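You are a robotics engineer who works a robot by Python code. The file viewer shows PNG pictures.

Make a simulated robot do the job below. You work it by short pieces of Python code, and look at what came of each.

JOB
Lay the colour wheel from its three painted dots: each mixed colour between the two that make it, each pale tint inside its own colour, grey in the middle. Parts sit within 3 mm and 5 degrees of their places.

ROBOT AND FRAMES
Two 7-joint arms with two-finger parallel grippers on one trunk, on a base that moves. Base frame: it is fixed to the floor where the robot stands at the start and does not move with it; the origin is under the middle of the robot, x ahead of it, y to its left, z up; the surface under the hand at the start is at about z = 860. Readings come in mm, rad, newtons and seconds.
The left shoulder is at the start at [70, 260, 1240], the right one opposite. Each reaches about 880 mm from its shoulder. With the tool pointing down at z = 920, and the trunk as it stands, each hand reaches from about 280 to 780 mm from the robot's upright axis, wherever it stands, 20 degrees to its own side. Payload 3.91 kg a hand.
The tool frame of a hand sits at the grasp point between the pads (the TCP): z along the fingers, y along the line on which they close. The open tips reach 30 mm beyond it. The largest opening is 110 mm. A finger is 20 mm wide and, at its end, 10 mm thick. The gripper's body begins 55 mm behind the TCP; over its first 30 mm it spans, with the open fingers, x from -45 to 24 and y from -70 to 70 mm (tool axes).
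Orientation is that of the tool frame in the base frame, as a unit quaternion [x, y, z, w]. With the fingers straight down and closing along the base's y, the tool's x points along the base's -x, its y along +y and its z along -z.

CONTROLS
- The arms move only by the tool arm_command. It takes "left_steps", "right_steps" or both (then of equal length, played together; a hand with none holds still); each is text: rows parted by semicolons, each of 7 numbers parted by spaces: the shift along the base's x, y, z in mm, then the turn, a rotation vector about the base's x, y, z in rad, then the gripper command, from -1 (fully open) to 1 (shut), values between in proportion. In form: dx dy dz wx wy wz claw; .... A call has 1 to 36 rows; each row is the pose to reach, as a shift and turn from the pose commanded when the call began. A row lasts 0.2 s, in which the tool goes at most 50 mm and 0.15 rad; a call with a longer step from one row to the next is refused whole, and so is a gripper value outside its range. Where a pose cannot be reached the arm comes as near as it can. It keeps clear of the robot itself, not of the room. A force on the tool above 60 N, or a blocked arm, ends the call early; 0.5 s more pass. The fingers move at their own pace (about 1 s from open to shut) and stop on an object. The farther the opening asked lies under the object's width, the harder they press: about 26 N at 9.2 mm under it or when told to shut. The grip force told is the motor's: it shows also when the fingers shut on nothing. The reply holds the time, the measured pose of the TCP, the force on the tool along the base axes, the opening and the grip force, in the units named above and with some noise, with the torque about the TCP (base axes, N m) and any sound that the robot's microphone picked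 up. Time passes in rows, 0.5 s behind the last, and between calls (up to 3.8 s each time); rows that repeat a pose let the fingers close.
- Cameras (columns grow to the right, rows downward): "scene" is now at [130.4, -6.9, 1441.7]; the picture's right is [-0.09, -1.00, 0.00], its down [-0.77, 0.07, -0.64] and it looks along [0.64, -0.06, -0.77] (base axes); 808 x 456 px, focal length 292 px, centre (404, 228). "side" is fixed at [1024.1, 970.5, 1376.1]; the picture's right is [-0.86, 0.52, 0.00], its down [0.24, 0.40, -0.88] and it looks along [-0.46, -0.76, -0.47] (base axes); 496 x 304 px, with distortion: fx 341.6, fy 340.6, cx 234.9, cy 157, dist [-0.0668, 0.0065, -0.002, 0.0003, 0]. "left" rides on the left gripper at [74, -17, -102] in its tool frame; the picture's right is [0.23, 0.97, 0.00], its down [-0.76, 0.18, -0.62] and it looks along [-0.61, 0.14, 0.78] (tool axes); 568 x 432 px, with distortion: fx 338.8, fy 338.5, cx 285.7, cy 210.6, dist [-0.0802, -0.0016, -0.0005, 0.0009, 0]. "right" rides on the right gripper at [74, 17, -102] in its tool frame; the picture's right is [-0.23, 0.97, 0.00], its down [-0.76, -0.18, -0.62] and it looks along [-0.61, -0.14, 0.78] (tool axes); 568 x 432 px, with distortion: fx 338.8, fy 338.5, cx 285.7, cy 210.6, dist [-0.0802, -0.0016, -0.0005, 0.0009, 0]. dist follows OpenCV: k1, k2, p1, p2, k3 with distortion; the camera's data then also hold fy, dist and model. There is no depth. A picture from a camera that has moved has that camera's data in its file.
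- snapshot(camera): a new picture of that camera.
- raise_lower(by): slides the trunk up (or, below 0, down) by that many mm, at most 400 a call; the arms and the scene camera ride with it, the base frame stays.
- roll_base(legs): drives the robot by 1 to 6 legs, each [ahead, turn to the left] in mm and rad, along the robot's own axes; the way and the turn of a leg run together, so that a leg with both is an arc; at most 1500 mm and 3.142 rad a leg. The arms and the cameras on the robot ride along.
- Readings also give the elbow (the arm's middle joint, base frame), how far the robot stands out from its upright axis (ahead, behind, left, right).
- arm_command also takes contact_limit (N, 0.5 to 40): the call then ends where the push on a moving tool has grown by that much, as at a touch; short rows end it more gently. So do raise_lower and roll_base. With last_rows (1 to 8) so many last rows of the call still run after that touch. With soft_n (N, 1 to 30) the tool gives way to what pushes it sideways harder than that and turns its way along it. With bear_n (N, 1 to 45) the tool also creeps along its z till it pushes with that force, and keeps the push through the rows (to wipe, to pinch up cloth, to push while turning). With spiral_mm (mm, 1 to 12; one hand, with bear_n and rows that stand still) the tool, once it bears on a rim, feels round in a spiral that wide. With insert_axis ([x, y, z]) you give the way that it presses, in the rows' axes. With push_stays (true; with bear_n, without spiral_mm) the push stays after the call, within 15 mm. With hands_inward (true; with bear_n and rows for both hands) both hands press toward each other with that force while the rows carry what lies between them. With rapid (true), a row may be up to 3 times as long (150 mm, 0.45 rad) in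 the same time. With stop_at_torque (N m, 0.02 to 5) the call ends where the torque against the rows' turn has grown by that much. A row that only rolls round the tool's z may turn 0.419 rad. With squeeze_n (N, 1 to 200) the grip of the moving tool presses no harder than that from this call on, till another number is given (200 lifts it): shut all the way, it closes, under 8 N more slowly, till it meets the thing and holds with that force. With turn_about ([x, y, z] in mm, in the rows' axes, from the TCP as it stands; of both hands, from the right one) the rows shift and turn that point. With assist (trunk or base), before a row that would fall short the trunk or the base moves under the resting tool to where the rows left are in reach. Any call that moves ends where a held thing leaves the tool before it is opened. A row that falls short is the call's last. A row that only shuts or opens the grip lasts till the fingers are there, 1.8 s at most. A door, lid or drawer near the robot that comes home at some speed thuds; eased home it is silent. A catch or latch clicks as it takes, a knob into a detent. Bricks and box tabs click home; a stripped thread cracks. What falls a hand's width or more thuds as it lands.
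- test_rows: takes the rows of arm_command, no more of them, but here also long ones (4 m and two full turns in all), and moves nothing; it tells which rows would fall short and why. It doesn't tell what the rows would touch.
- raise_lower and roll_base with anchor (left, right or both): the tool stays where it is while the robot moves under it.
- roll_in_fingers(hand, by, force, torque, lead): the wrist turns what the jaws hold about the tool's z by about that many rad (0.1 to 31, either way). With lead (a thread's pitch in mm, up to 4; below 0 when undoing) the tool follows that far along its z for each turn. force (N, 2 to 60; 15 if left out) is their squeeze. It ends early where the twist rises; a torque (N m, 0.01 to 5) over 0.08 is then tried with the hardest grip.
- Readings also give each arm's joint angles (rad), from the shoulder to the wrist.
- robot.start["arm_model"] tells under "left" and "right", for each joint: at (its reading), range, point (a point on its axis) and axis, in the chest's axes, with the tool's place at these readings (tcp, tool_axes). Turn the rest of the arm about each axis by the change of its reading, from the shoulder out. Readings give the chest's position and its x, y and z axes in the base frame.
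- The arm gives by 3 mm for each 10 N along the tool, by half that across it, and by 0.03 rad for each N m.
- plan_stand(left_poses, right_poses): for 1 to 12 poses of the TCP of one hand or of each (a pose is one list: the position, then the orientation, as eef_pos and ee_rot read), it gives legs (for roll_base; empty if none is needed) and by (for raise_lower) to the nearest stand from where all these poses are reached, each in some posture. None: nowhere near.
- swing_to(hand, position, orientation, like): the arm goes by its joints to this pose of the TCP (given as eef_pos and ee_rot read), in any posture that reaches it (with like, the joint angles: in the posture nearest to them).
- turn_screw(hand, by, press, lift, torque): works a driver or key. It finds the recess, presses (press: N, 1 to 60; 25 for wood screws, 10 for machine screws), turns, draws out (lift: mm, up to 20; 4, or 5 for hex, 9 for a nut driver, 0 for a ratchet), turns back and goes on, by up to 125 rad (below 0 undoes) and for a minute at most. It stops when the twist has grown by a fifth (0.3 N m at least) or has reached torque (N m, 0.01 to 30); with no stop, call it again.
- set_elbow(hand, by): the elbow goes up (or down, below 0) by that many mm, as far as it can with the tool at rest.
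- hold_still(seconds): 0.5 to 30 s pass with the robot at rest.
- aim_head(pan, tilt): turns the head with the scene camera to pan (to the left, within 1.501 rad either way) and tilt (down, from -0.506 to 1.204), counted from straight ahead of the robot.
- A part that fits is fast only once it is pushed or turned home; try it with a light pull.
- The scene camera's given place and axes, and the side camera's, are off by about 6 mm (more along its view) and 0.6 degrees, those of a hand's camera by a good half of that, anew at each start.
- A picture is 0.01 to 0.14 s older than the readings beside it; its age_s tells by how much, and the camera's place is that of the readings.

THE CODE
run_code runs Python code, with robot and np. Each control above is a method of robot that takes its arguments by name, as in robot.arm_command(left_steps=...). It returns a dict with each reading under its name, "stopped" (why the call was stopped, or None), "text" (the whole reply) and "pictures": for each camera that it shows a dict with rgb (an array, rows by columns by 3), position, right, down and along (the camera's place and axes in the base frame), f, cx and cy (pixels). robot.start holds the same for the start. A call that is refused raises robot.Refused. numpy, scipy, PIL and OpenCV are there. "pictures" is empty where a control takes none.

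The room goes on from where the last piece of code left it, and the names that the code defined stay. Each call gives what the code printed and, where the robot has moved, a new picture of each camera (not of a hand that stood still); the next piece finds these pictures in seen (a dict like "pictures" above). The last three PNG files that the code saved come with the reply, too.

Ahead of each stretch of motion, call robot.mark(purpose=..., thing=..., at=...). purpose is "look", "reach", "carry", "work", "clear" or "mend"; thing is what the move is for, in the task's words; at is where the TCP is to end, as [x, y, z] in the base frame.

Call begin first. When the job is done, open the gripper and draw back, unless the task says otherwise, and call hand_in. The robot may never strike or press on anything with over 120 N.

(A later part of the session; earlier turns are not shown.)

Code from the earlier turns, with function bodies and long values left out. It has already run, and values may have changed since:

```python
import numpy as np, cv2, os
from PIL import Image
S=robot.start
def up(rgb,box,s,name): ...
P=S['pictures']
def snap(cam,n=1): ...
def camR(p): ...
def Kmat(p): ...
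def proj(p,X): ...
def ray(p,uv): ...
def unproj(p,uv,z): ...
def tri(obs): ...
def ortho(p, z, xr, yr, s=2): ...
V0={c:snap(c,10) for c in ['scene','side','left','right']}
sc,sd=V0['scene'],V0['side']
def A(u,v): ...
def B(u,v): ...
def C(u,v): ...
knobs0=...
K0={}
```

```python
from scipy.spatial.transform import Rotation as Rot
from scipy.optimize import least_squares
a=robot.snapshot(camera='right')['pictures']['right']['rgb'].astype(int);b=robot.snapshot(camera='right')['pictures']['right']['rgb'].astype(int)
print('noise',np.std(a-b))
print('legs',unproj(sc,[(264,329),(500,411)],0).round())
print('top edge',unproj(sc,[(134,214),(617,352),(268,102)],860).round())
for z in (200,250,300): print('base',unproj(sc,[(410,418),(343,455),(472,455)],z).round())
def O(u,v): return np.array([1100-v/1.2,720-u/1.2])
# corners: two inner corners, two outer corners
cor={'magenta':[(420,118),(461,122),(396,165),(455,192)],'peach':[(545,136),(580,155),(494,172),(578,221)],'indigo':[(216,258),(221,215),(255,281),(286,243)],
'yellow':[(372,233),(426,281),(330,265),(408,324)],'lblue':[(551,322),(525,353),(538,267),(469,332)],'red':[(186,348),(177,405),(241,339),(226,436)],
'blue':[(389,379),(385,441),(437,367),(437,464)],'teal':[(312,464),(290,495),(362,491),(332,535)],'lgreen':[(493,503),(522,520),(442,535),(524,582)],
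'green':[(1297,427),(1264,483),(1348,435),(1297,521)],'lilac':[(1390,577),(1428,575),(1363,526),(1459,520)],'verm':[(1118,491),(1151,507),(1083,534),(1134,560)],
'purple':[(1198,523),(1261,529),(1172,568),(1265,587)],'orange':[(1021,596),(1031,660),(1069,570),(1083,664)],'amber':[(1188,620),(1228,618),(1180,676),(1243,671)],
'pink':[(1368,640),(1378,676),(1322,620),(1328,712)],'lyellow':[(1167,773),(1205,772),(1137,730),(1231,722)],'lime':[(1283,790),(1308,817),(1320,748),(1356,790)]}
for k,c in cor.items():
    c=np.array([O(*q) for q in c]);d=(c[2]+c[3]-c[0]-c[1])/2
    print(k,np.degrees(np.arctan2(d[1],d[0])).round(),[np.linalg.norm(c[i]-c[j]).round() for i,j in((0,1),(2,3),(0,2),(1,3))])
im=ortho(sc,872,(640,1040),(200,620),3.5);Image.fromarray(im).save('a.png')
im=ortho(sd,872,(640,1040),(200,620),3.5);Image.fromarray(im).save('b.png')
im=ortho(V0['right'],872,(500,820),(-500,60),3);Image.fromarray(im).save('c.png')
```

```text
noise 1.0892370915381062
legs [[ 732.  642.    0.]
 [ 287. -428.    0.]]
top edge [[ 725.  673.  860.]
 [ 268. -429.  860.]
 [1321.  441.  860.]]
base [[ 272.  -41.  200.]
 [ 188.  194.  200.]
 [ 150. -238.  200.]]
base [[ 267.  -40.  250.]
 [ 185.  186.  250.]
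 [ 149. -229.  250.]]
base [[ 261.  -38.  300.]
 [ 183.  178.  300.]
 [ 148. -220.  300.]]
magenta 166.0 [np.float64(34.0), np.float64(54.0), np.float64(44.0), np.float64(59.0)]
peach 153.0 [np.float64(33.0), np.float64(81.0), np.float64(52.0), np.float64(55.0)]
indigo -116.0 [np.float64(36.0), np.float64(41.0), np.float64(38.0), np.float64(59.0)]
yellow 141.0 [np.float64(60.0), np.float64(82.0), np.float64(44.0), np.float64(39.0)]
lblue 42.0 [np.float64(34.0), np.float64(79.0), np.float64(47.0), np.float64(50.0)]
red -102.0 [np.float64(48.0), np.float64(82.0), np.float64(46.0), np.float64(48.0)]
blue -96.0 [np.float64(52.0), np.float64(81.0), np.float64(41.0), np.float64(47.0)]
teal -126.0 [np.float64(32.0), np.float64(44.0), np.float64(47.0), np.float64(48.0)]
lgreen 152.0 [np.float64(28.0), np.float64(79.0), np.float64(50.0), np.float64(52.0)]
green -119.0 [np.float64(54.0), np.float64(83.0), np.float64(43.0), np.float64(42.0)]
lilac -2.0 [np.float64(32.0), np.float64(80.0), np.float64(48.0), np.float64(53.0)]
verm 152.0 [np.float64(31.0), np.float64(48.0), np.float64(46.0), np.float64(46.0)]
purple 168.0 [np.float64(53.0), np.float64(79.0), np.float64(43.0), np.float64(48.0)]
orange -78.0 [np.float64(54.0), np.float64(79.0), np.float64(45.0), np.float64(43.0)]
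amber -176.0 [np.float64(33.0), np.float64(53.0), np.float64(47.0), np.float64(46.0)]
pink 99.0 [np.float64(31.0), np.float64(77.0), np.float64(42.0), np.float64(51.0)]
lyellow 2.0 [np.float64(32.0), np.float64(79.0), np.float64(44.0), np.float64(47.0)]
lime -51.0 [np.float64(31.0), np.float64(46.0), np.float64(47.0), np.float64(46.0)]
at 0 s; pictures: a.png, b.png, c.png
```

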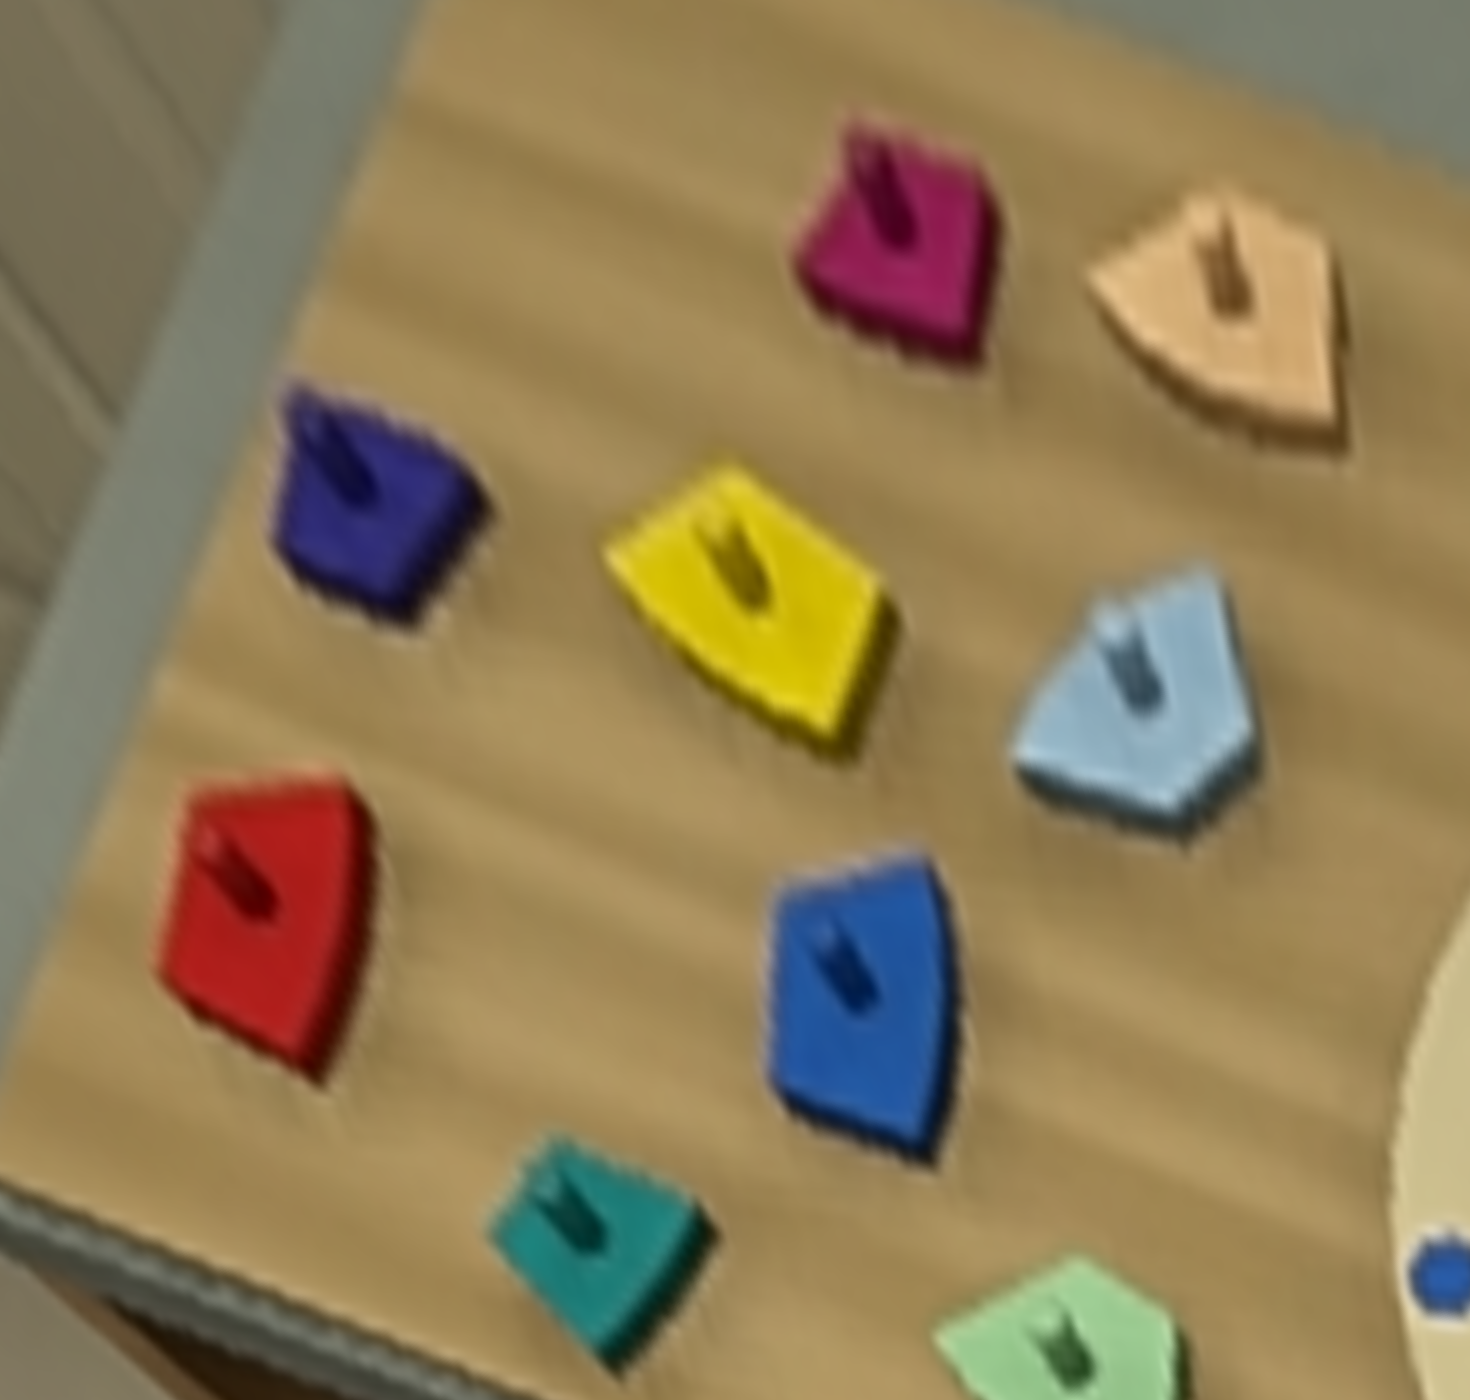

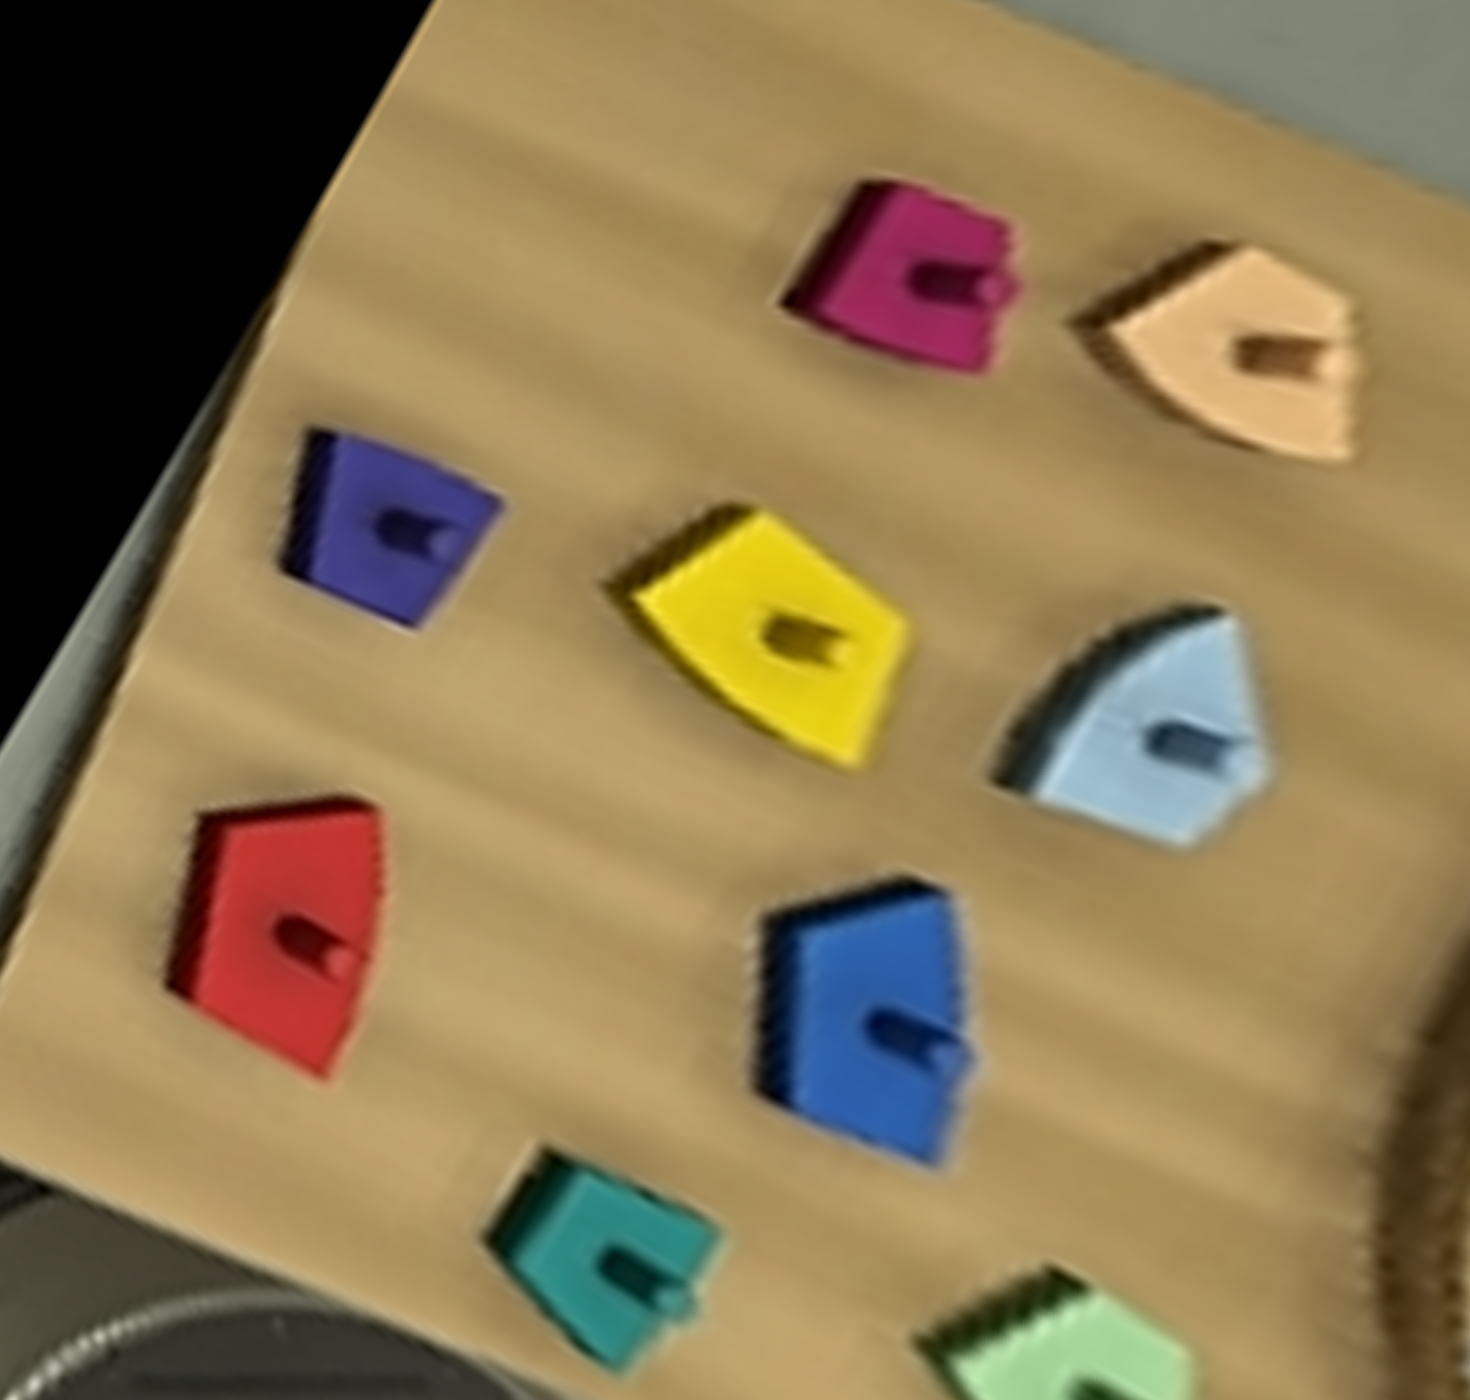

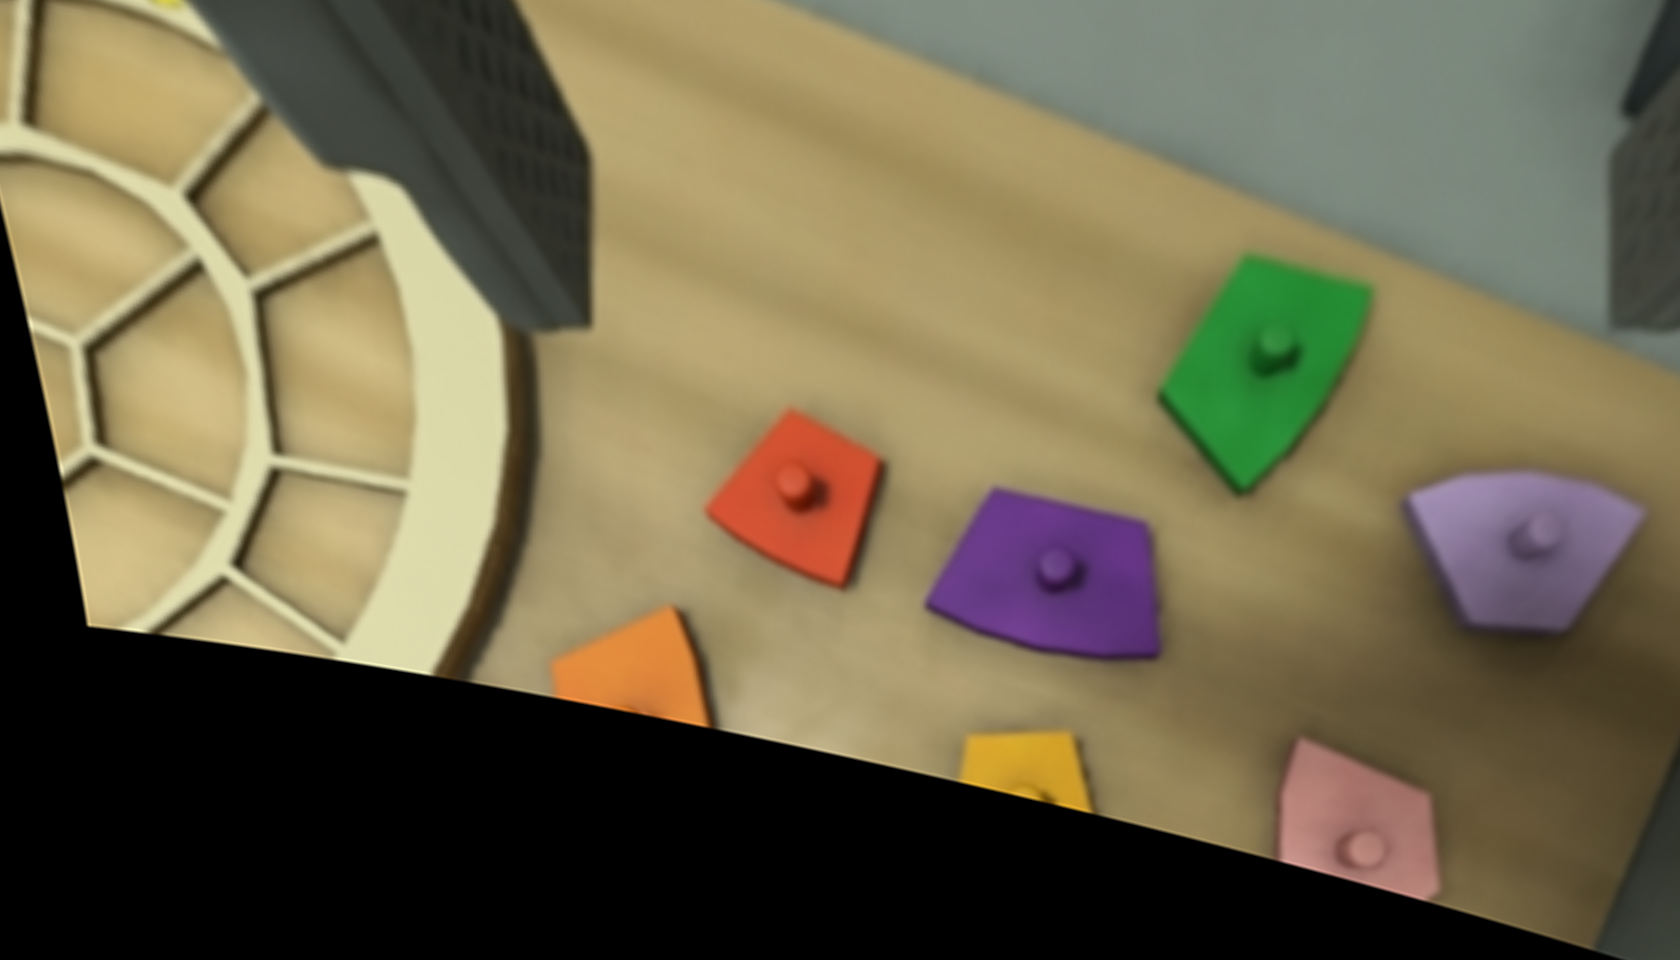

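```python
AM=S['arm_model']
def Rz(a): return Rot.from_rotvec([0,0,a]).as_matrix()
R0=np.diag([-1.,1,-1])
def fk(h,q,pts=False):
    m=AM[h];R=np.eye(3);t=np.zeros(3);P=[];Ax=[]
    for i in range(7):
        a=np.array(m['axis'][i]);a/=np.linalg.norm(a);p=np.array(m['point'][i])
        P.append(R@p+t);Ax.append(R@a)
        Ri=Rot.from_rotvec(a*(q[i]-m['at'][i])).as_matrix()
        t=R@(p-Ri@p)+t;R=R@Ri
    T=R@np.array(m['tcp'])+t;RT=R@np.array(m['tool_axes']).T
    return (T,RT,np.array(P),np.array(Ax)) if pts else (T,RT)
def ik(h,pos,Rt,q0,it=60):
    q=np.array(q0,float);lim=np.array(AM[h]['range'])
    for i in range(it):
        T,R,P,Ax=fk(h,q,True)
        e=np.r_[pos-T,200*Rot.from_matrix(Rt@R.T).as_rotvec()]
        if np.linalg.norm(e)<.2:break
        J=np.vstack([np.cross(Ax,T-P).T,200*Ax.T])
        w=np.ones(7)
        for k in range(2):
            Jw=J*w;dq=w*(Jw.T@np.linalg.solve(Jw@Jw.T+100*np.eye(6),e))
            bad=((q+dq>lim[:,1]-.03)&(dq>0))|((q+dq<lim[:,0]+.03)&(dq<0))
            if not bad.any():break
            w[bad]=0.02
        dq*=min(1,.3/np.abs(dq).max());q=np.clip(q+dq,lim[:,0]+.03,lim[:,1]-.03)
    return q,np.linalg.norm(e)
head0={'magenta':166,'peach':153,'indigo':-20,'yellow':141,'lblue':42,'red':-100,'blue':-96,'teal':-124,'lgreen':152,'green':-119,'lilac':-2,'verm':152,'purple':168,'orange':-78,'amber':-176,'pink':99,'lyellow':2,'lime':-51,'grey':0}
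slot={'yellow':('W',0),'lime':('N',30),'green':('W',60),'teal':('N',90),'blue':('W',120),'indigo':('N',150),'purple':('W',180),'magenta':('N',210),'red':('W',240),'verm':('N',270),'orange':('W',300),'amber':('N',330),
'lyellow':('I',0),'lgreen':('I',60),'lblue':('I',120),'lilac':('I',180),'pink':('I',240),'peach':('I',300),'grey':('H',0)}
LEFT=['magenta','peach','indigo','yellow','lblue','red','blue','teal','lgreen']
Wc=np.array([679,51.]);Wa=np.radians(-22)
def slotpos(k):
    t,a=slot[k];r={'W':113,'N':113,'I':60,'H':0}[t];a=Wa+np.radians(a);return Wc+r*np.array([np.cos(a),np.sin(a)])
hd=-0.393;n=np.array([np.cos(hd),np.sin(hd)]);l=np.array([-n[1],n[0]])
st=n*90+l*(Wc@l);print('stand',st)
for dz in(0,-80):
  print('dz',dz)
  for k in slot:
    h='left' if k in LEFT else 'right';sg=1 if h=='left' else -1
    out=[]
    for xy,z in((K0[k][:2],905),(K0[k][:2],975),(slotpos(k),920),(slotpos(k),975)):
        p=np.r_[(xy-st)@n,(xy-st)@l,z-1239.3-dz]
        q,e=ik(h,p,Rz(-sg*1.2)@R0,AM[h]['at'],150)
        out.append((p[:2].round().tolist(),round(e,1),round(q[3],2),round(q[6],2)))
    print(k,out)
```

```text
.4), np.float64(1.7)), ([575.0, -97.0], np.float64(0.0), np.float64(1.45), np.float64(1.71))]
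amber [([528.0, -357.0], np.float64(0.0), np.float64(1.69), np.float64(1.34)), ([528.0, -357.0], np.float64(0.0), np.float64(1.75), np.float64(1.36)), ([616.0, -56.0], np.float64(0.0), np.float64(1.08), np.float64(1.61)), ([616.0, -56.0], np.float64(0.1), np.float64(1.13), np.float64(1.62))]
lyellow [([450.0, -365.0], np.float64(0.0), np.float64(1.97), np.float64(1.38)), ([450.0, -365.0], np.float64(0.2), np.float64(2.05), np.float64(1.46)), ([578.0, 1.0], np.float64(0.0), np.float64(1.15), np.float64(1.75)), ([578.0, 1.0], np.float64(0.2), np.float64(1.21), np.float64(1.76))]
lgreen [([386.0, 225.0], np.float64(49.1), np.float64(2.32), np.float64(1.85)), ([386.0, 225.0], np.float64(17.6), np.float64(2.37), np.float64(2.03)), ([547.0, 52.0], np.float64(189.8), np.float64(1.93), np.float64(1.69)), ([547.0, 52.0], np.float64(156.1), np.float64(1.99), np.float64(1.84))]
lblue [([567.0, 279.0], np.float64(67.5), np.float64(1.79), np.float64(1.52)), ([567.0, 279.0], np.float64(35.4), np.float64(1.75), np.float64(1.5)), ([487.0, 52.0], np.float64(176.8), np.float64(2.05), np.float64(1.74)), ([487.0, 52.0], np.float64(141.1), np.float64(2.13), np.float64(1.94))]
lilac [([670.0, -475.0], np.float64(0.0), np.float64(0.45), np.float64(0.71)), ([670.0, -475.0], np.float64(0.0), np.float64(0.53), np.float64(0.65)), ([458.0, -1.0], np.float64(0.1), np.float64(1.65), np.float64(2.02)), ([458.0, -1.0], np.float64(0.2), np.float64(1.73), np.float64(2.1))]
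pink [([557.0, -463.0], np.float64(0.0), np.float64(1.41), np.float64(1.03)), ([557.0, -463.0], np.float64(0.0), np.float64(1.47), np.float64(1.02)), ([488.0, -52.0], np.float64(0.0), np.float64(1.68), np.float64(1.94)), ([488.0, -52.0], np.float64(0.1), np.float64(1.75), np.float64(2.02))]
peach [([678.0, 299.0], np.float64(118.7), np.float64(1.54), np.float64(1.41)), ([678.0, 299.0], np.float64(87.1), np.float64(1.47), np.float64(1.34)), ([548.0, -52.0], np.float64(259.6), np.float64(1.99), np.float64(1.79)), ([548.0, -52.0], np.float64(232.2), np.float64(2.08), np.float64(1.94))]
grey [([384.0, -211.0], np.float64(0.0), np.float64(2.27), np.float64(2.06)), ([384.0, -211.0], np.float64(0.0), np.float64(2.37), np.float64(2.15)), ([518.0, 0.0], np.float64(0.0), np.float64(1.46), np.float64(1.93)), ([518.0, 0.0], np.float64(0.1), np.float64(1.51), np.float64(1.95))]
dz -80
yellow [([552.0, 393.0], np.float64(0.0), np.float64(1.62), np.float64(1.26)), ([552.0, 393.0], np.float64(0.0), np.float64(1.63), np.float64(1.24)), ([631.0, 1.0], np.float64(220.1), np.float64(1.75), np.float64(1.66)), ([631.0, 1.0], np.float64(195.5), np.float64(1.77), np.float64(1.72))]
lime [([460.0, -483.0], np.float64(0.1), np.float64(1.81), np.float64(1.04)), ([460.0, -483.0], np.float64(0.0), np.float64(1.84), np.float64(1.06)), ([615.0, 57.0], np.float64(5.2), np.float64(0.83), np.float64(1.72)), ([615.0, 57.0], np.float64(5.5), np.float64(0.89), np.float64(1.79))]
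green [([693.0, -373.0], np.float64(0.0), np.float64(0.68), np.float64(0.92)), ([693.0, -373.0], np.float64(1.0), np.float64(0.51), np.float64(0.69)), ([573.0, 98.0], np.float64(8.9), np.float64(0.84), np.float64(1.63)), ([573.0, 98.0], np.float64(9.6), np.float64(0.91), np.float64(1.7))]
teal [([368.0, 366.0], np.float64(0.0), np.float64(2.38), np.float64(1.66)), ([368.0, 366.0], np.float64(0.0), np.float64(2.41), np.float64(1.68)), ([517.0, 113.0], np.float64(99.4), np.float64(2.03), np.float64(1.85)), ([517.0, 113.0], np.float64(126.5), np.float64(2.02), np.float64(1.87))]
blue [([460.0, 322.0], np.float64(0.0), np.float64(2.08), np.float64(1.63)), ([460.0, 322.0], np.float64(0.0), np.float64(2.1), np.float64(1.65)), ([460.0, 97.0], np.float64(97.0), np.float64(2.18), np.float64(1.98)), ([460.0, 97.0], np.float64(84.1), np.float64(2.14), np.float64(2.02))]
indigo [([538.0, 506.0], np.float64(0.1), np.float64(1.52), np.float64(1.07)), ([538.0, 506.0], np.float64(0.1), np.float64(1.52), np.float64(1.03)), ([419.0, 56.0], np.float64(118.8), np.float64(2.26), np.float64(2.12)), ([419.0, 56.0], np.float64(105.8), np.float64(2.26), np.float64(2.17))]
purple [([601.0, -337.0], np.float64(0.0), np.float64(1.43), np.float64(1.26)), ([601.0, -337.0], np.float64(0.0), np.float64(1.43), np.float64(1.23)), ([405.0, -1.0], np.float64(0.0), np.float64(1.94), np.float64(2.31)), ([405.0, -1.0], np.float64(0.0), np.float64(1.94), np.float64(2.31))]
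magenta [([660.0, 392.0], np.float64(48.0), np.float64(1.34), np.float64(1.18)), ([660.0, 392.0], np.float64(35.0), np.float64(1.23), np.float64(1.01)), ([420.0, -57.0], np.float64(205.4), np.float64(2.24), np.float64(2.12)), ([420.0, -57.0], np.float64(228.8), np.float64(2.24), np.float64(2.21))]
red [([419.0, 487.0], np.float64(0.0), np.float64(1.99), np.float64(1.16)), ([419.0, 487.0], np.float64(0.0), np.float64(2.01), np.float64(1.16)), ([462.0, -98.0], np.float64(282.4), np.float64(2.18), np.float64(2.02)), ([462.0, -98.0], np.float64(276.0), np.float64(2.13), np.float64(2.1))]
verm [([594.0, -250.0], np.float64(0.0), np.float64(1.49), np.float64(1.45)), ([594.0, -250.0], np.float64(0.0), np.float64(1.5), np.float64(1.43)), ([519.0, -113.0], np.float64(0.0), np.float64(1.74), np.float64(1.87)), ([519.0, -113.0], np.float64(0.0), np.float64(1.75), np.float64(1.87))]
orange [([502.0, -230.0], np.float64(0.0), np.float64(1.91), np.float64(1.73)), ([502.0, -230.0], np.float64(0.0), np.float64(1.93), np.float64(1.73)), ([575.0, -97.0], np.float64(0.0), np.float64(1.46), np.float64(1.71)), ([575.0, -97.0], np.float64(0.0), np.float64(1.46), np.float64(1.7))]
amber [([528.0, -357.0], np.float64(0.0), np.float64(1.76), np.float64(1.36)), ([528.0, -357.0], np.float64(0.0), np.float64(1.77), np.float64(1.35)), ([616.0, -56.0], np.float64(0.1), np.float64(1.14), np.float64(1.61)), ([616.0, -56.0], np.float64(0.1), np.float64(1.13), np.float64(1.59))]
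lyellow [([450.0, -365.0], np.float64(0.1), np.float64(2.06), np.float64(1.47)), ([450.0, -365.0], np.float64(0.0), np.float64(2.09), np.float64(1.49)), ([578.0, 1.0], np.float64(0.1), np.float64(1.22), np.float64(1.76)), ([578.0, 1.0], np.float64(0.1), np.float64(1.21), np.float64(1.74))]
lgreen [([386.0, 225.0], np.float64(14.2), np.float64(2.38), np.float64(2.05)), ([386.0, 225.0], np.float64(0.0), np.float64(2.4), np.float64(2.13)), ([547.0, 52.0], np.float64(147.7), np.float64(1.99), np.float64(1.86)), ([547.0, 52.0], np.float64(170.5), np.float64(1.97), np.float64(1.87))]
lblue [([567.0, 279.0], np.float64(32.1), np.float64(1.74), np.float64(1.49)), ([567.0, 279.0], np.float64(16.9), np.float64(1.68), np.float64(1.43)), ([487.0, 52.0], np.float64(132.7), np.float64(2.12), np.float64(1.96)), ([487.0, 52.0], np.float64(118.6), np.float64(2.08), np.float64(1.98))]
lilac [([670.0, -475.0], np.float64(0.0), np.float64(0.53), np.float64(0.64)), ([670.0, -475.0], np.float64(5.4), np.float64(0.55), np.float64(0.55)), ([458.0, -1.0], np.float64(0.1), np.float64(1.75), np.float64(2.11)), ([458.0, -1.0], np.float64(0.0), np.float64(1.75), np.float64(2.11))]
pink [([557.0, -463.0], np.float64(0.0), np.float64(1.47), np.float64(1.02)), ([557.0, -463.0], np.float64(0.0), np.float64(1.47), np.float64(0.99)), ([488.0, -52.0], np.float64(0.0), np.float64(1.77), np.float64(2.03)), ([488.0, -52.0], np.float64(0.0), np.float64(1.77), np.float64(2.03))]
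peach [([678.0, 299.0], np.float64(83.8), np.float64(1.46), np.float64(1.33)), ([678.0, 299.0], np.float64(68.6), np.float64(1.38), np.float64(1.23)), ([548.0, -52.0], np.float64(219.3), np.float64(1.98), np.float64(1.89)), ([548.0, -52.0], np.float64(216.0), np.float64(1.96), np.float64(1.86))]
grey [([384.0, -211.0], np.float64(0.0), np.float64(2.38), np.float64(2.16)), ([384.0, -211.0], np.float64(0.0), np.float64(2.4), np.float64(2.18)), ([518.0, 0.0], np.float64(0.0), np.float64(1.52), np.float64(1.96)), ([518.0, 0.0], np.float64(0.0), np.float64(1.52), np.float64(1.95))]
at 0 s; pictures: none, as the robot has not moved
```

```python
qr=np.array(AM['right']['at'])
print(fk('left',qr))
def chk(st,hd,dz,ks=None):
  n=np.array([np.cos(hd),np.sin(hd)]);l=np.array([-n[1],n[0]])
  for k in ks or slot:
    h='left' if k in LEFT else 'right';sg=1 if h=='left' else -1
    out=''
    for xy,z in((K0[k][:2],905),(K0[k][:2],965),(slotpos(k),920),(slotpos(k),965)):
        p=np.r_[(xy-st)@n,(xy-st)@l,z-1239.3-dz]
        q,e=ik(h,p,Rz(-sg*1.2)@R0,qr,150)
        out+=' | %4d %4d e%.1f q4 %.2f q5 %.2f q7 %.2f'%(p[0],p[1],e,q[3],q[4],q[6])
    print('%8s'%k,out)
chk(st,hd,0)
print(st)
```

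```text
(array([591.79914918, 279.78222166, -68.49924648]), array([[-1.00000009e+00,  2.70065831e-04,  6.68310382e-05],
       [ 2.70073405e-04,  1.00000000e+00,  1.12905818e-04],
       [-6.68005464e-05,  1.13043859e-04, -1.00000007e+00]]))
  yellow  |  551  392 e0.0 q4 1.55 q5 -0.96 q7 1.21 |  551  392 e0.0 q4 1.60 q5 -1.05 q7 1.22 |  630    1 e0.0 q4 0.78 q5 -1.00 q7 1.58 |  630    1 e0.1 q4 0.84 q5 -1.05 q7 1.58
    lime  |  459 -482 e0.0 q4 1.75 q5 -1.19 q7 1.01 |  459 -482 e0.1 q4 1.80 q5 -1.33 q7 1.03 |  615   57 e8.4 q4 0.75 q5 -0.99 q7 1.66 |  615   57 e6.0 q4 0.80 q5 -1.00 q7 1.68
   green  |  693 -372 e0.1 q4 0.59 q5 -0.94 q7 0.96 |  693 -372 e0.0 q4 0.67 q5 -1.02 q7 0.93 |  573   98 e11.4 q4 0.75 q5 -1.27 q7 1.54 |  573   98 e9.4 q4 0.80 q5 -1.28 q7 1.59
    teal  |  368  365 e0.0 q4 2.28 q5 -1.44 q7 1.57 |  368  365 e0.1 q4 2.36 q5 -1.43 q7 1.65 |  516  112 e0.0 q4 1.69 q5 -1.05 q7 1.85 |  516  112 e0.0 q4 1.73 q5 -1.09 q7 1.87
    blue  |  460  321 e0.0 q4 1.98 q5 -1.21 q7 1.52 |  460  321 e0.1 q4 2.04 q5 -1.31 q7 1.57 |  460   97 e0.1 q4 1.86 q5 -1.43 q7 1.97 |  460   97 e0.1 q4 1.92 q5 -1.28 q7 2.04
  indigo  |  537  505 e0.0 q4 1.41 q5 -0.95 q7 0.94 |  537  505 e0.0 q4 1.45 q5 -1.06 q7 0.93 |  419   55 e0.0 q4 1.94 q5 -1.44 q7 2.16 |  419   55 e0.1 q4 2.00 q5 -1.34 q7 2.22
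  purple  |  601 -336 e0.0 q4 1.36 q5 -0.94 q7 1.26 |  601 -336 e0.0 q4 1.42 q5 -1.02 q7 1.26 |  404   -1 e0.0 q4 1.86 q5 -1.41 q7 2.23 |  404   -1 e0.0 q4 1.92 q5 -1.33 q7 2.29
 magenta  |  660  391 e0.1 q4 0.93 q5 -0.88 q7 1.06 |  660  391 e0.0 q4 0.99 q5 -0.96 q7 1.04 |  420  -57 e0.1 q4 1.62 q5 -1.41 q7 2.14 |  420  -57 e0.1 q4 1.67 q5 -1.42 q7 2.19
     red  |  419  487 e0.1 q4 1.87 q5 -1.34 q7 1.01 |  419  487 e0.1 q4 1.94 q5 -1.42 q7 1.06 |  462  -98 e0.0 q4 1.35 q5 -1.21 q7 2.03 |  462  -98 e0.0 q4 1.39 q5 -1.25 q7 2.05
    verm  |  593 -249 e0.1 q4 1.43 q5 -0.97 q7 1.44 |  593 -249 e0.0 q4 1.48 q5 -1.03 q7 1.45 |  518 -112 e0.0 q4 1.68 q5 -1.05 q7 1.84 |  518 -112 e0.0 q4 1.73 q5 -1.09 q7 1.87
  orange  |  501 -229 e0.2 q4 1.84 q5 -1.03 q7 1.69 |  501 -229 e0.0 q4 1.90 q5 -1.10 q7 1.72 |  575  -97 e0.1 q4 1.40 q5 -1.02 q7 1.70 |  575  -97 e0.0 q4 1.44 q5 -1.06 q7 1.71
   amber  |  527 -356 e0.0 q4 1.69 q5 -0.99 q7 1.34 |  527 -356 e0.0 q4 1.75 q5 -1.08 q7 1.36 |  616  -55 e0.0 q4 1.08 q5 -1.01 q7 1.61 |  616  -55 e0.1 q4 1.12 q5 -1.05 q7 1.62
 lyellow  |  449 -365 e0.0 q4 1.97 q5 -1.38 q7 1.38 |  449 -365 e0.0 q4 2.05 q5 -1.32 q7 1.46 |  577    0 e0.0 q4 1.15 q5 -1.03 q7 1.75 |  577    0 e0.0 q4 1.20 q5 -1.07 q7 1.76
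  lgreen  |  386  225 e0.0 q4 2.27 q5 -1.44 q7 2.01 |  386  225 e0.1 q4 2.36 q5 -1.44 q7 2.09 |  547   52 e0.0 q4 1.45 q5 -1.04 q7 1.82 |  547   52 e0.0 q4 1.49 q5 -1.08 q7 1.83
   lblue  |  566  278 e0.0 q4 1.56 q5 -0.97 q7 1.44 |  566  278 e0.0 q4 1.61 q5 -1.05 q7 1.46 |  487   51 e0.0 q4 1.68 q5 -1.22 q7 1.95 |  487   51 e0.0 q4 1.73 q5 -1.26 q7 1.98
   lilac  |  669 -475 e0.0 q4 0.45 q5 -1.00 q7 0.71 |  669 -475 e0.2 q4 0.57 q5 -1.08 q7 0.69 |  457    0 e0.1 q4 1.65 q5 -1.41 q7 2.02 |  457    0 e0.2 q4 1.73 q5 -1.27 q7 2.10
    pink  |  556 -462 e0.0 q4 1.41 q5 -0.94 q7 1.03 |  556 -462 e0.0 q4 1.46 q5 -1.04 q7 1.03 |  488  -52 e0.0 q4 1.68 q5 -1.22 q7 1.94 |  488  -52 e0.0 q4 1.72 q5 -1.26 q7 1.97
   peach  |  678  298 e0.0 q4 0.88 q5 -0.90 q7 1.18 |  678  298 e0.0 q4 0.94 q5 -0.98 q7 1.17 |  548  -51 e0.0 q4 1.15 q5 -1.04 q7 1.84 |  548  -51 e0.0 q4 1.19 q5 -1.08 q7 1.85
    grey  |  384 -211 e0.0 q4 2.27 q5 -1.44 q7 2.06 |  384 -211 e0.0 q4 2.36 q5 -1.44 q7 2.14 |  517    0 e0.0 q4 1.46 q5 -1.05 q7 1.93 |  517    0 e0.1 q4 1.50 q5 -1.09 q7 1.95
[200.76263139 249.26102663]
at 0 s; pictures: none, as the robot has not moved
```

```python
def margin(h,p,sg):
    sh=np.array([70,260*sg]);d=np.r_[(p[:2]-sh)/np.linalg.norm(p[:2]-sh),0]
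    q,e=ik(h,p,Rz(-sg*1.2)@R0,qr,100)
    q,e=ik(h,p+d*60,Rz(-sg*1.2)@R0,q,100)
    return 60-e
for nn,ll,dh,dz in[(108,0,0,0),(108,0,0,-60),(108,0,.03,-40),(108,10,0.02,-40),(115,0,.02,0)]:
    st=n*nn+l*(Wc@l+ll);h2=hd+dh;n2=np.array([np.cos(h2),np.sin(h2)]);l2=np.array([-n2[1],n2[0]])
    out=''
    for k,xy,z in[('lilac',K0['lilac'][:2],905),('green',K0['green'][:2],905),('green',slotpos('green'),920),('lime',slotpos('lime'),920),('yellow',slotpos('yellow'),920),('peach',K0['peach'][:2],905),('magenta',K0['magenta'][:2],905),('red',slotpos('red'),920)]:
        h='left' if k in LEFT else 'right';sg=1 if h=='left' else -1
        out+=' %s %.0f'%(k,margin(h,np.r_[(xy-st)@n2,(xy-st)@l2,z-1239.3-dz],sg))
    print(nn,ll,dh,dz,out)
print('room corner',unproj(sc,[(133,182),(0,275),(155,192)],0).round())
up(V0['side']['rgb'],(220,170,400,304),7,'a.png')
up(sc['rgb'],(130,200,630,456),3,'b.png')
```

```text
108 0 0 0  lilac 23 green 25 green 19 lime 24 yellow 45 peach 46 magenta 48 red 51
108 0 0 -60  lilac 24 green 26 green 21 lime 27 yellow 46 peach 49 magenta 52 red 53
108 0 0.03 -40  lilac 28 green 33 green 6 lime 34 yellow 39 peach 42 magenta 44 red 45
108 10 0.02 -40  lilac 24 green 29 green 7 lime 36 yellow 36 peach 41 magenta 47 red 41
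115 0 0.02 0  lilac 30 green 37 green 26 lime 31 yellow 40 peach 46 magenta 54 red 47
room corner [[1940. 1847.    0.]
 [1179. 2200.    0.]
 [1814. 1636.    0.]]
at 0 s; pictures: a.png, b.png
```

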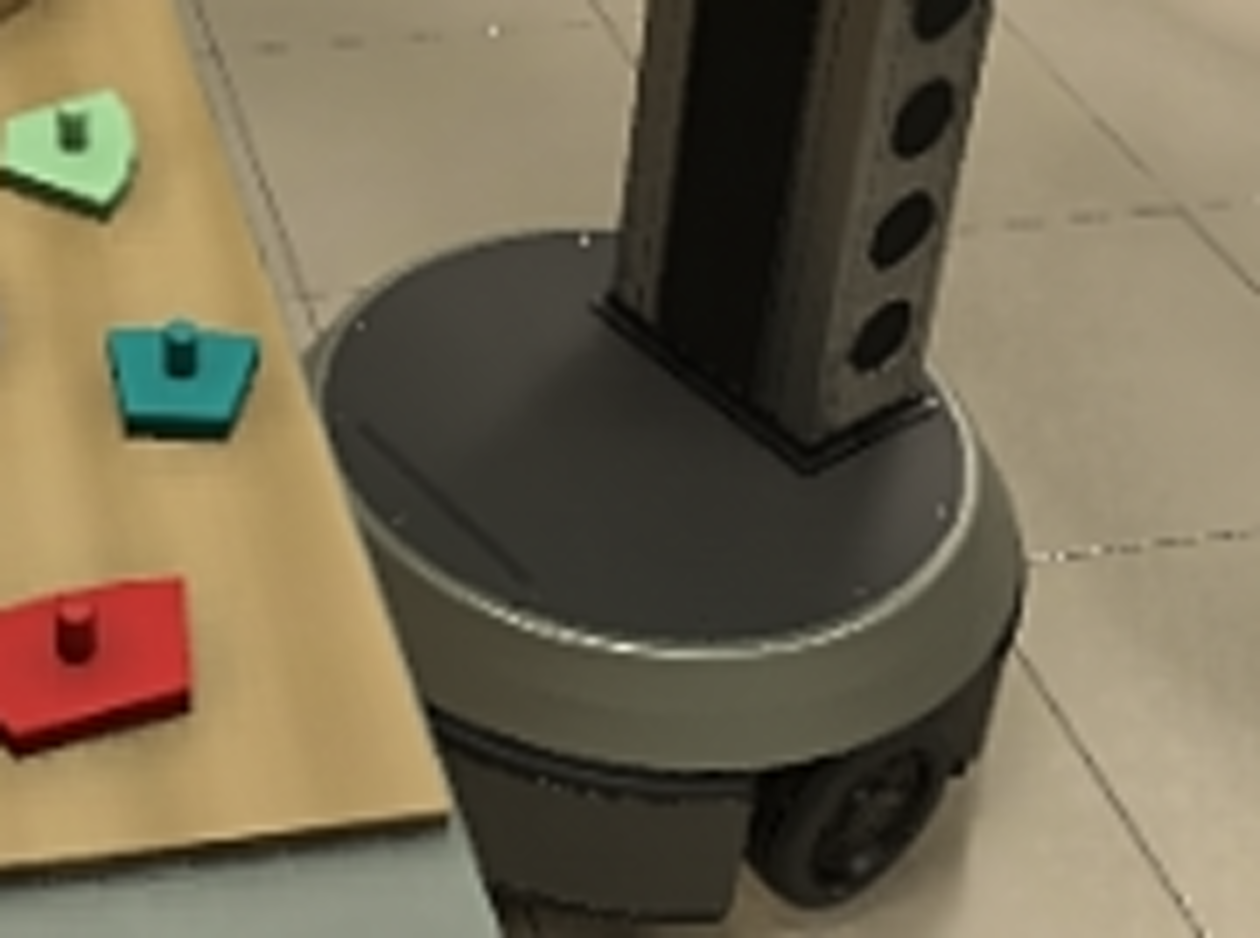

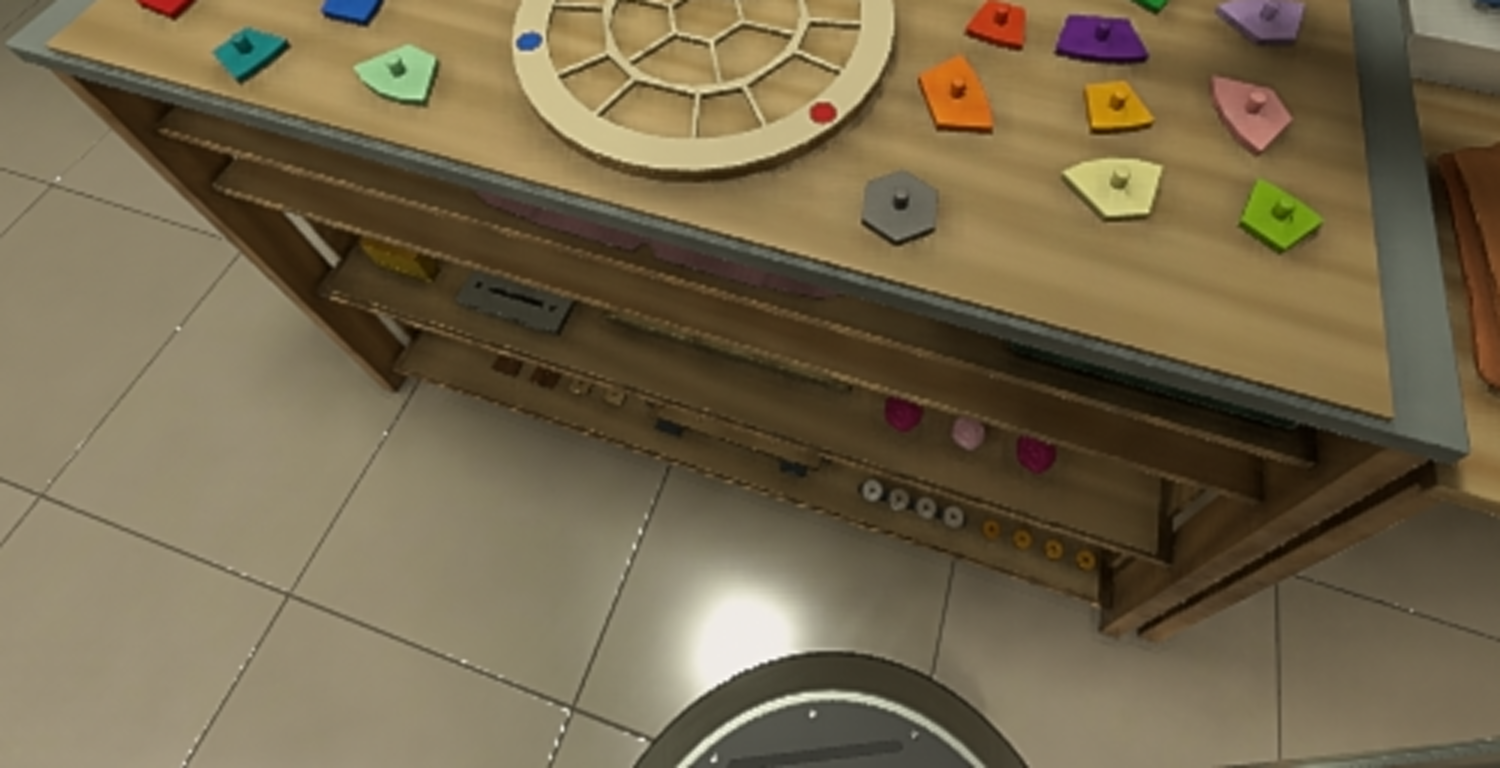

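```python
st=n*116+l*(Wc@l-5);print(st)
a1=np.arctan2(st[1],st[0]);d=np.linalg.norm(st);hfin=-0.38
rp=st+Rz(hfin)[:2,:2]@np.array([592,-280.])
robot.mark(purpose='reach',thing='colour wheel pieces',at=[float(rp[0]),float(rp[1]),1171.])
r=robot.roll_base(legs=[[0,float(a1)],[float(d),0],[0,float(hfin-a1)]])
print(r['text'])
```

```text
[222.86569694 234.68520785]
time: 7.5
left_eef_pos: [768.7, 550.5, 1175.9]
left_ee_rot: [0.187, 0.982, 0.0, 0.0]
left_contact_force: [0.1, -0.1, 0.4]
left_ft_torque: [-0.02, 0.03, 0.01]
left_gripper_width: 109.8
left_grip_force: 0.0
left_joint angles: [-0.225, 2.211, 0.323, 1.993, -1.321, 0.579, 2.248]
left_elbow: [569.0, 697.1, 1463.6]
right_eef_pos: [672.3, -244.8, 1170.7]
right_ee_rot: [0.186, 0.983, 0.0, -0.001]
right_contact_force: [0.9, -0.3, 0.0]
right_ft_torque: [-0.02, -0.02, -0.01]
right_gripper_width: 109.9
right_grip_force: 0.0
right_joint angles: [2.173, 0.417, -2.098, 1.339, -1.463, 0.586, 2.377]
right_elbow: [428.7, -262.9, 1425.0]
trunk travel left (down, up): [-750.0, 190.0]
robot x, y, heading: [225.4, 235.6, -0.38]
stands out: [647.0, 284.0, 641.0, 473.0]
chest position: [226.2, 232.3, 1241.1]
chest axes: [[0.9302, -0.3671, -0.0002], [0.3671, 0.9302, 0.0002], [0.0002, -0.0003, 1.0]]
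head pan, tilt: [-0.087, 0.878]
at 8 s; pictures: scene, right, left, side
```

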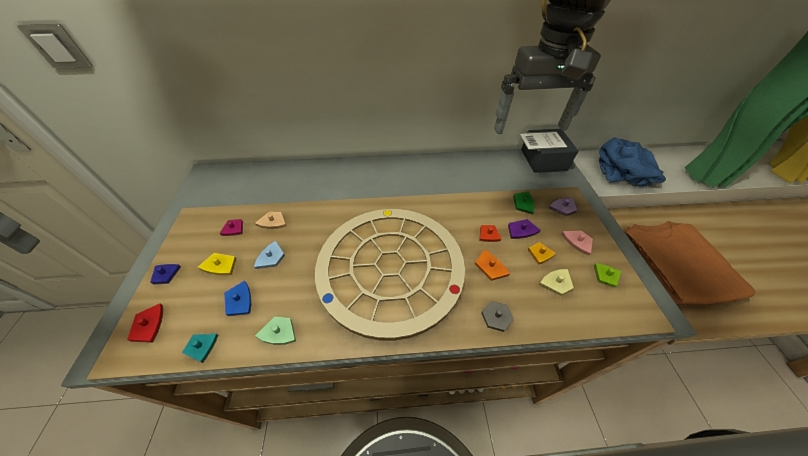

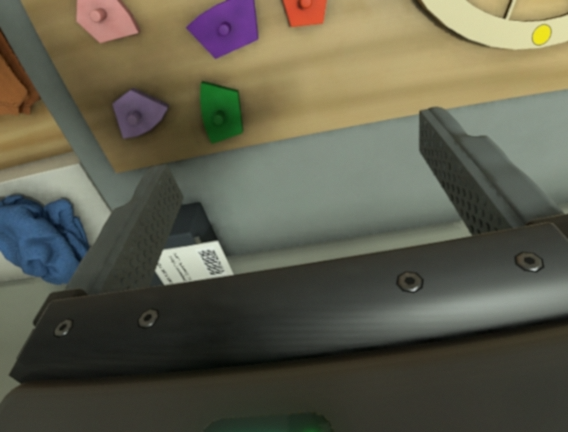

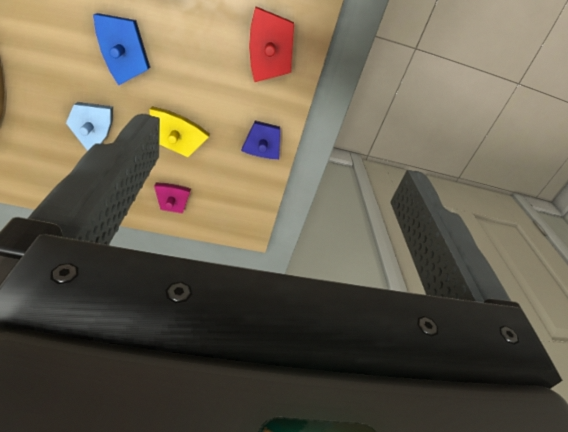

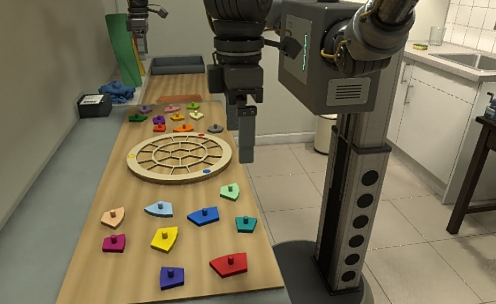

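```python
r1=r
V1={c:snap(c,8) for c in ['scene','side','left','right']}
for V,rr in((V0,S),(V1,r1)):
    s=V['scene']
    for h in('left','right'):
        p=V[h];Rt=Rot.from_quat(rr[h+'_ee_rot']).as_matrix()
        print(h,'in scene',(camR(s)@(p['position']-s['position'])).round(2),Rot.from_matrix(camR(s)@camR(p).T).as_rotvec().round(4),'in tool',(Rt.T@(p['position']-rr[h+'_eef_pos'])).round(1),(camR(p)@Rt).round(3).tolist())
    print(s['position'],s['right'],s['along'])
print(r1['pictures']['right']['position'],V1['right']['position'],r1['right_eef_pos'],r1['right_ee_rot'])
Image.fromarray(ortho(V1['scene'],885,(490,870),(-140,240),3.5)).save('a.png')
up(V1['left']['rgb'],(30,0,330,230),5,'b.png')
up(V1['right']['rgb'],(60,0,568,180),3,'c.png')
```

```text
left in scene [-500.66   -2.1   217.8 ] [-0.2899  0.0306  2.8823] in tool [ 74.8 -13.7 -99.7] [[0.224, 0.974, 0.002], [-0.762, 0.177, -0.622], [-0.607, 0.138, 0.783]]
right in scene [ 219.74 -205.95  390.33] [-0.137  -0.0314 -3.0298] in tool [  76.1   18.9 -101.9] [[-0.225, 0.974, 0.002], [-0.762, -0.175, -0.623], [-0.607, -0.141, 0.782]]
[ 130.4   -6.9 1441.7] [-8.750e-02 -9.962e-01  1.000e-04] [ 0.6368 -0.056  -0.769 ]
left in scene [-497.25   -2.43  216.56] [-0.29  0.03  2.88] in tool [  75.8  -18.7 -100.9] [[0.229, 0.973, 0.001], [-0.761, 0.18, -0.623], [-0.607, 0.142, 0.782]]
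right in scene [ 219.82 -204.7   392.03] [-0.1352 -0.0322 -3.0289] in tool [  74.3   18.9 -100.2] [[-0.229, 0.974, -0.001], [-0.761, -0.179, -0.624], [-0.608, -0.142, 0.781]]
[ 343.5  178.9 1441.7] [-4.471e-01 -8.945e-01 -2.000e-04] [ 0.5718 -0.2856 -0.7691]
Traceback (most recent call last):
  File "code9", line 10, in <module>
    print(r1['pictures']['right']['position'],V1['right']['position'],r1['right_eef_pos'],r1['right_ee_rot'])
          ~~~~~~~~~~~~~~^^^^^^^^^
KeyError: 'right'
at 8 s; pictures: none, as the robot has not moved
```

```python
Image.fromarray(ortho(V1['scene'],885,(490,870),(-140,240),3.5)).save('a.png')
up(V1['left']['rgb'],(30,0,330,230),5,'b.png')
up(V1['right']['rgb'],(60,0,568,180),3,'c.png')
```

```text
at 8 s; pictures: a.png, b.png, c.png
```

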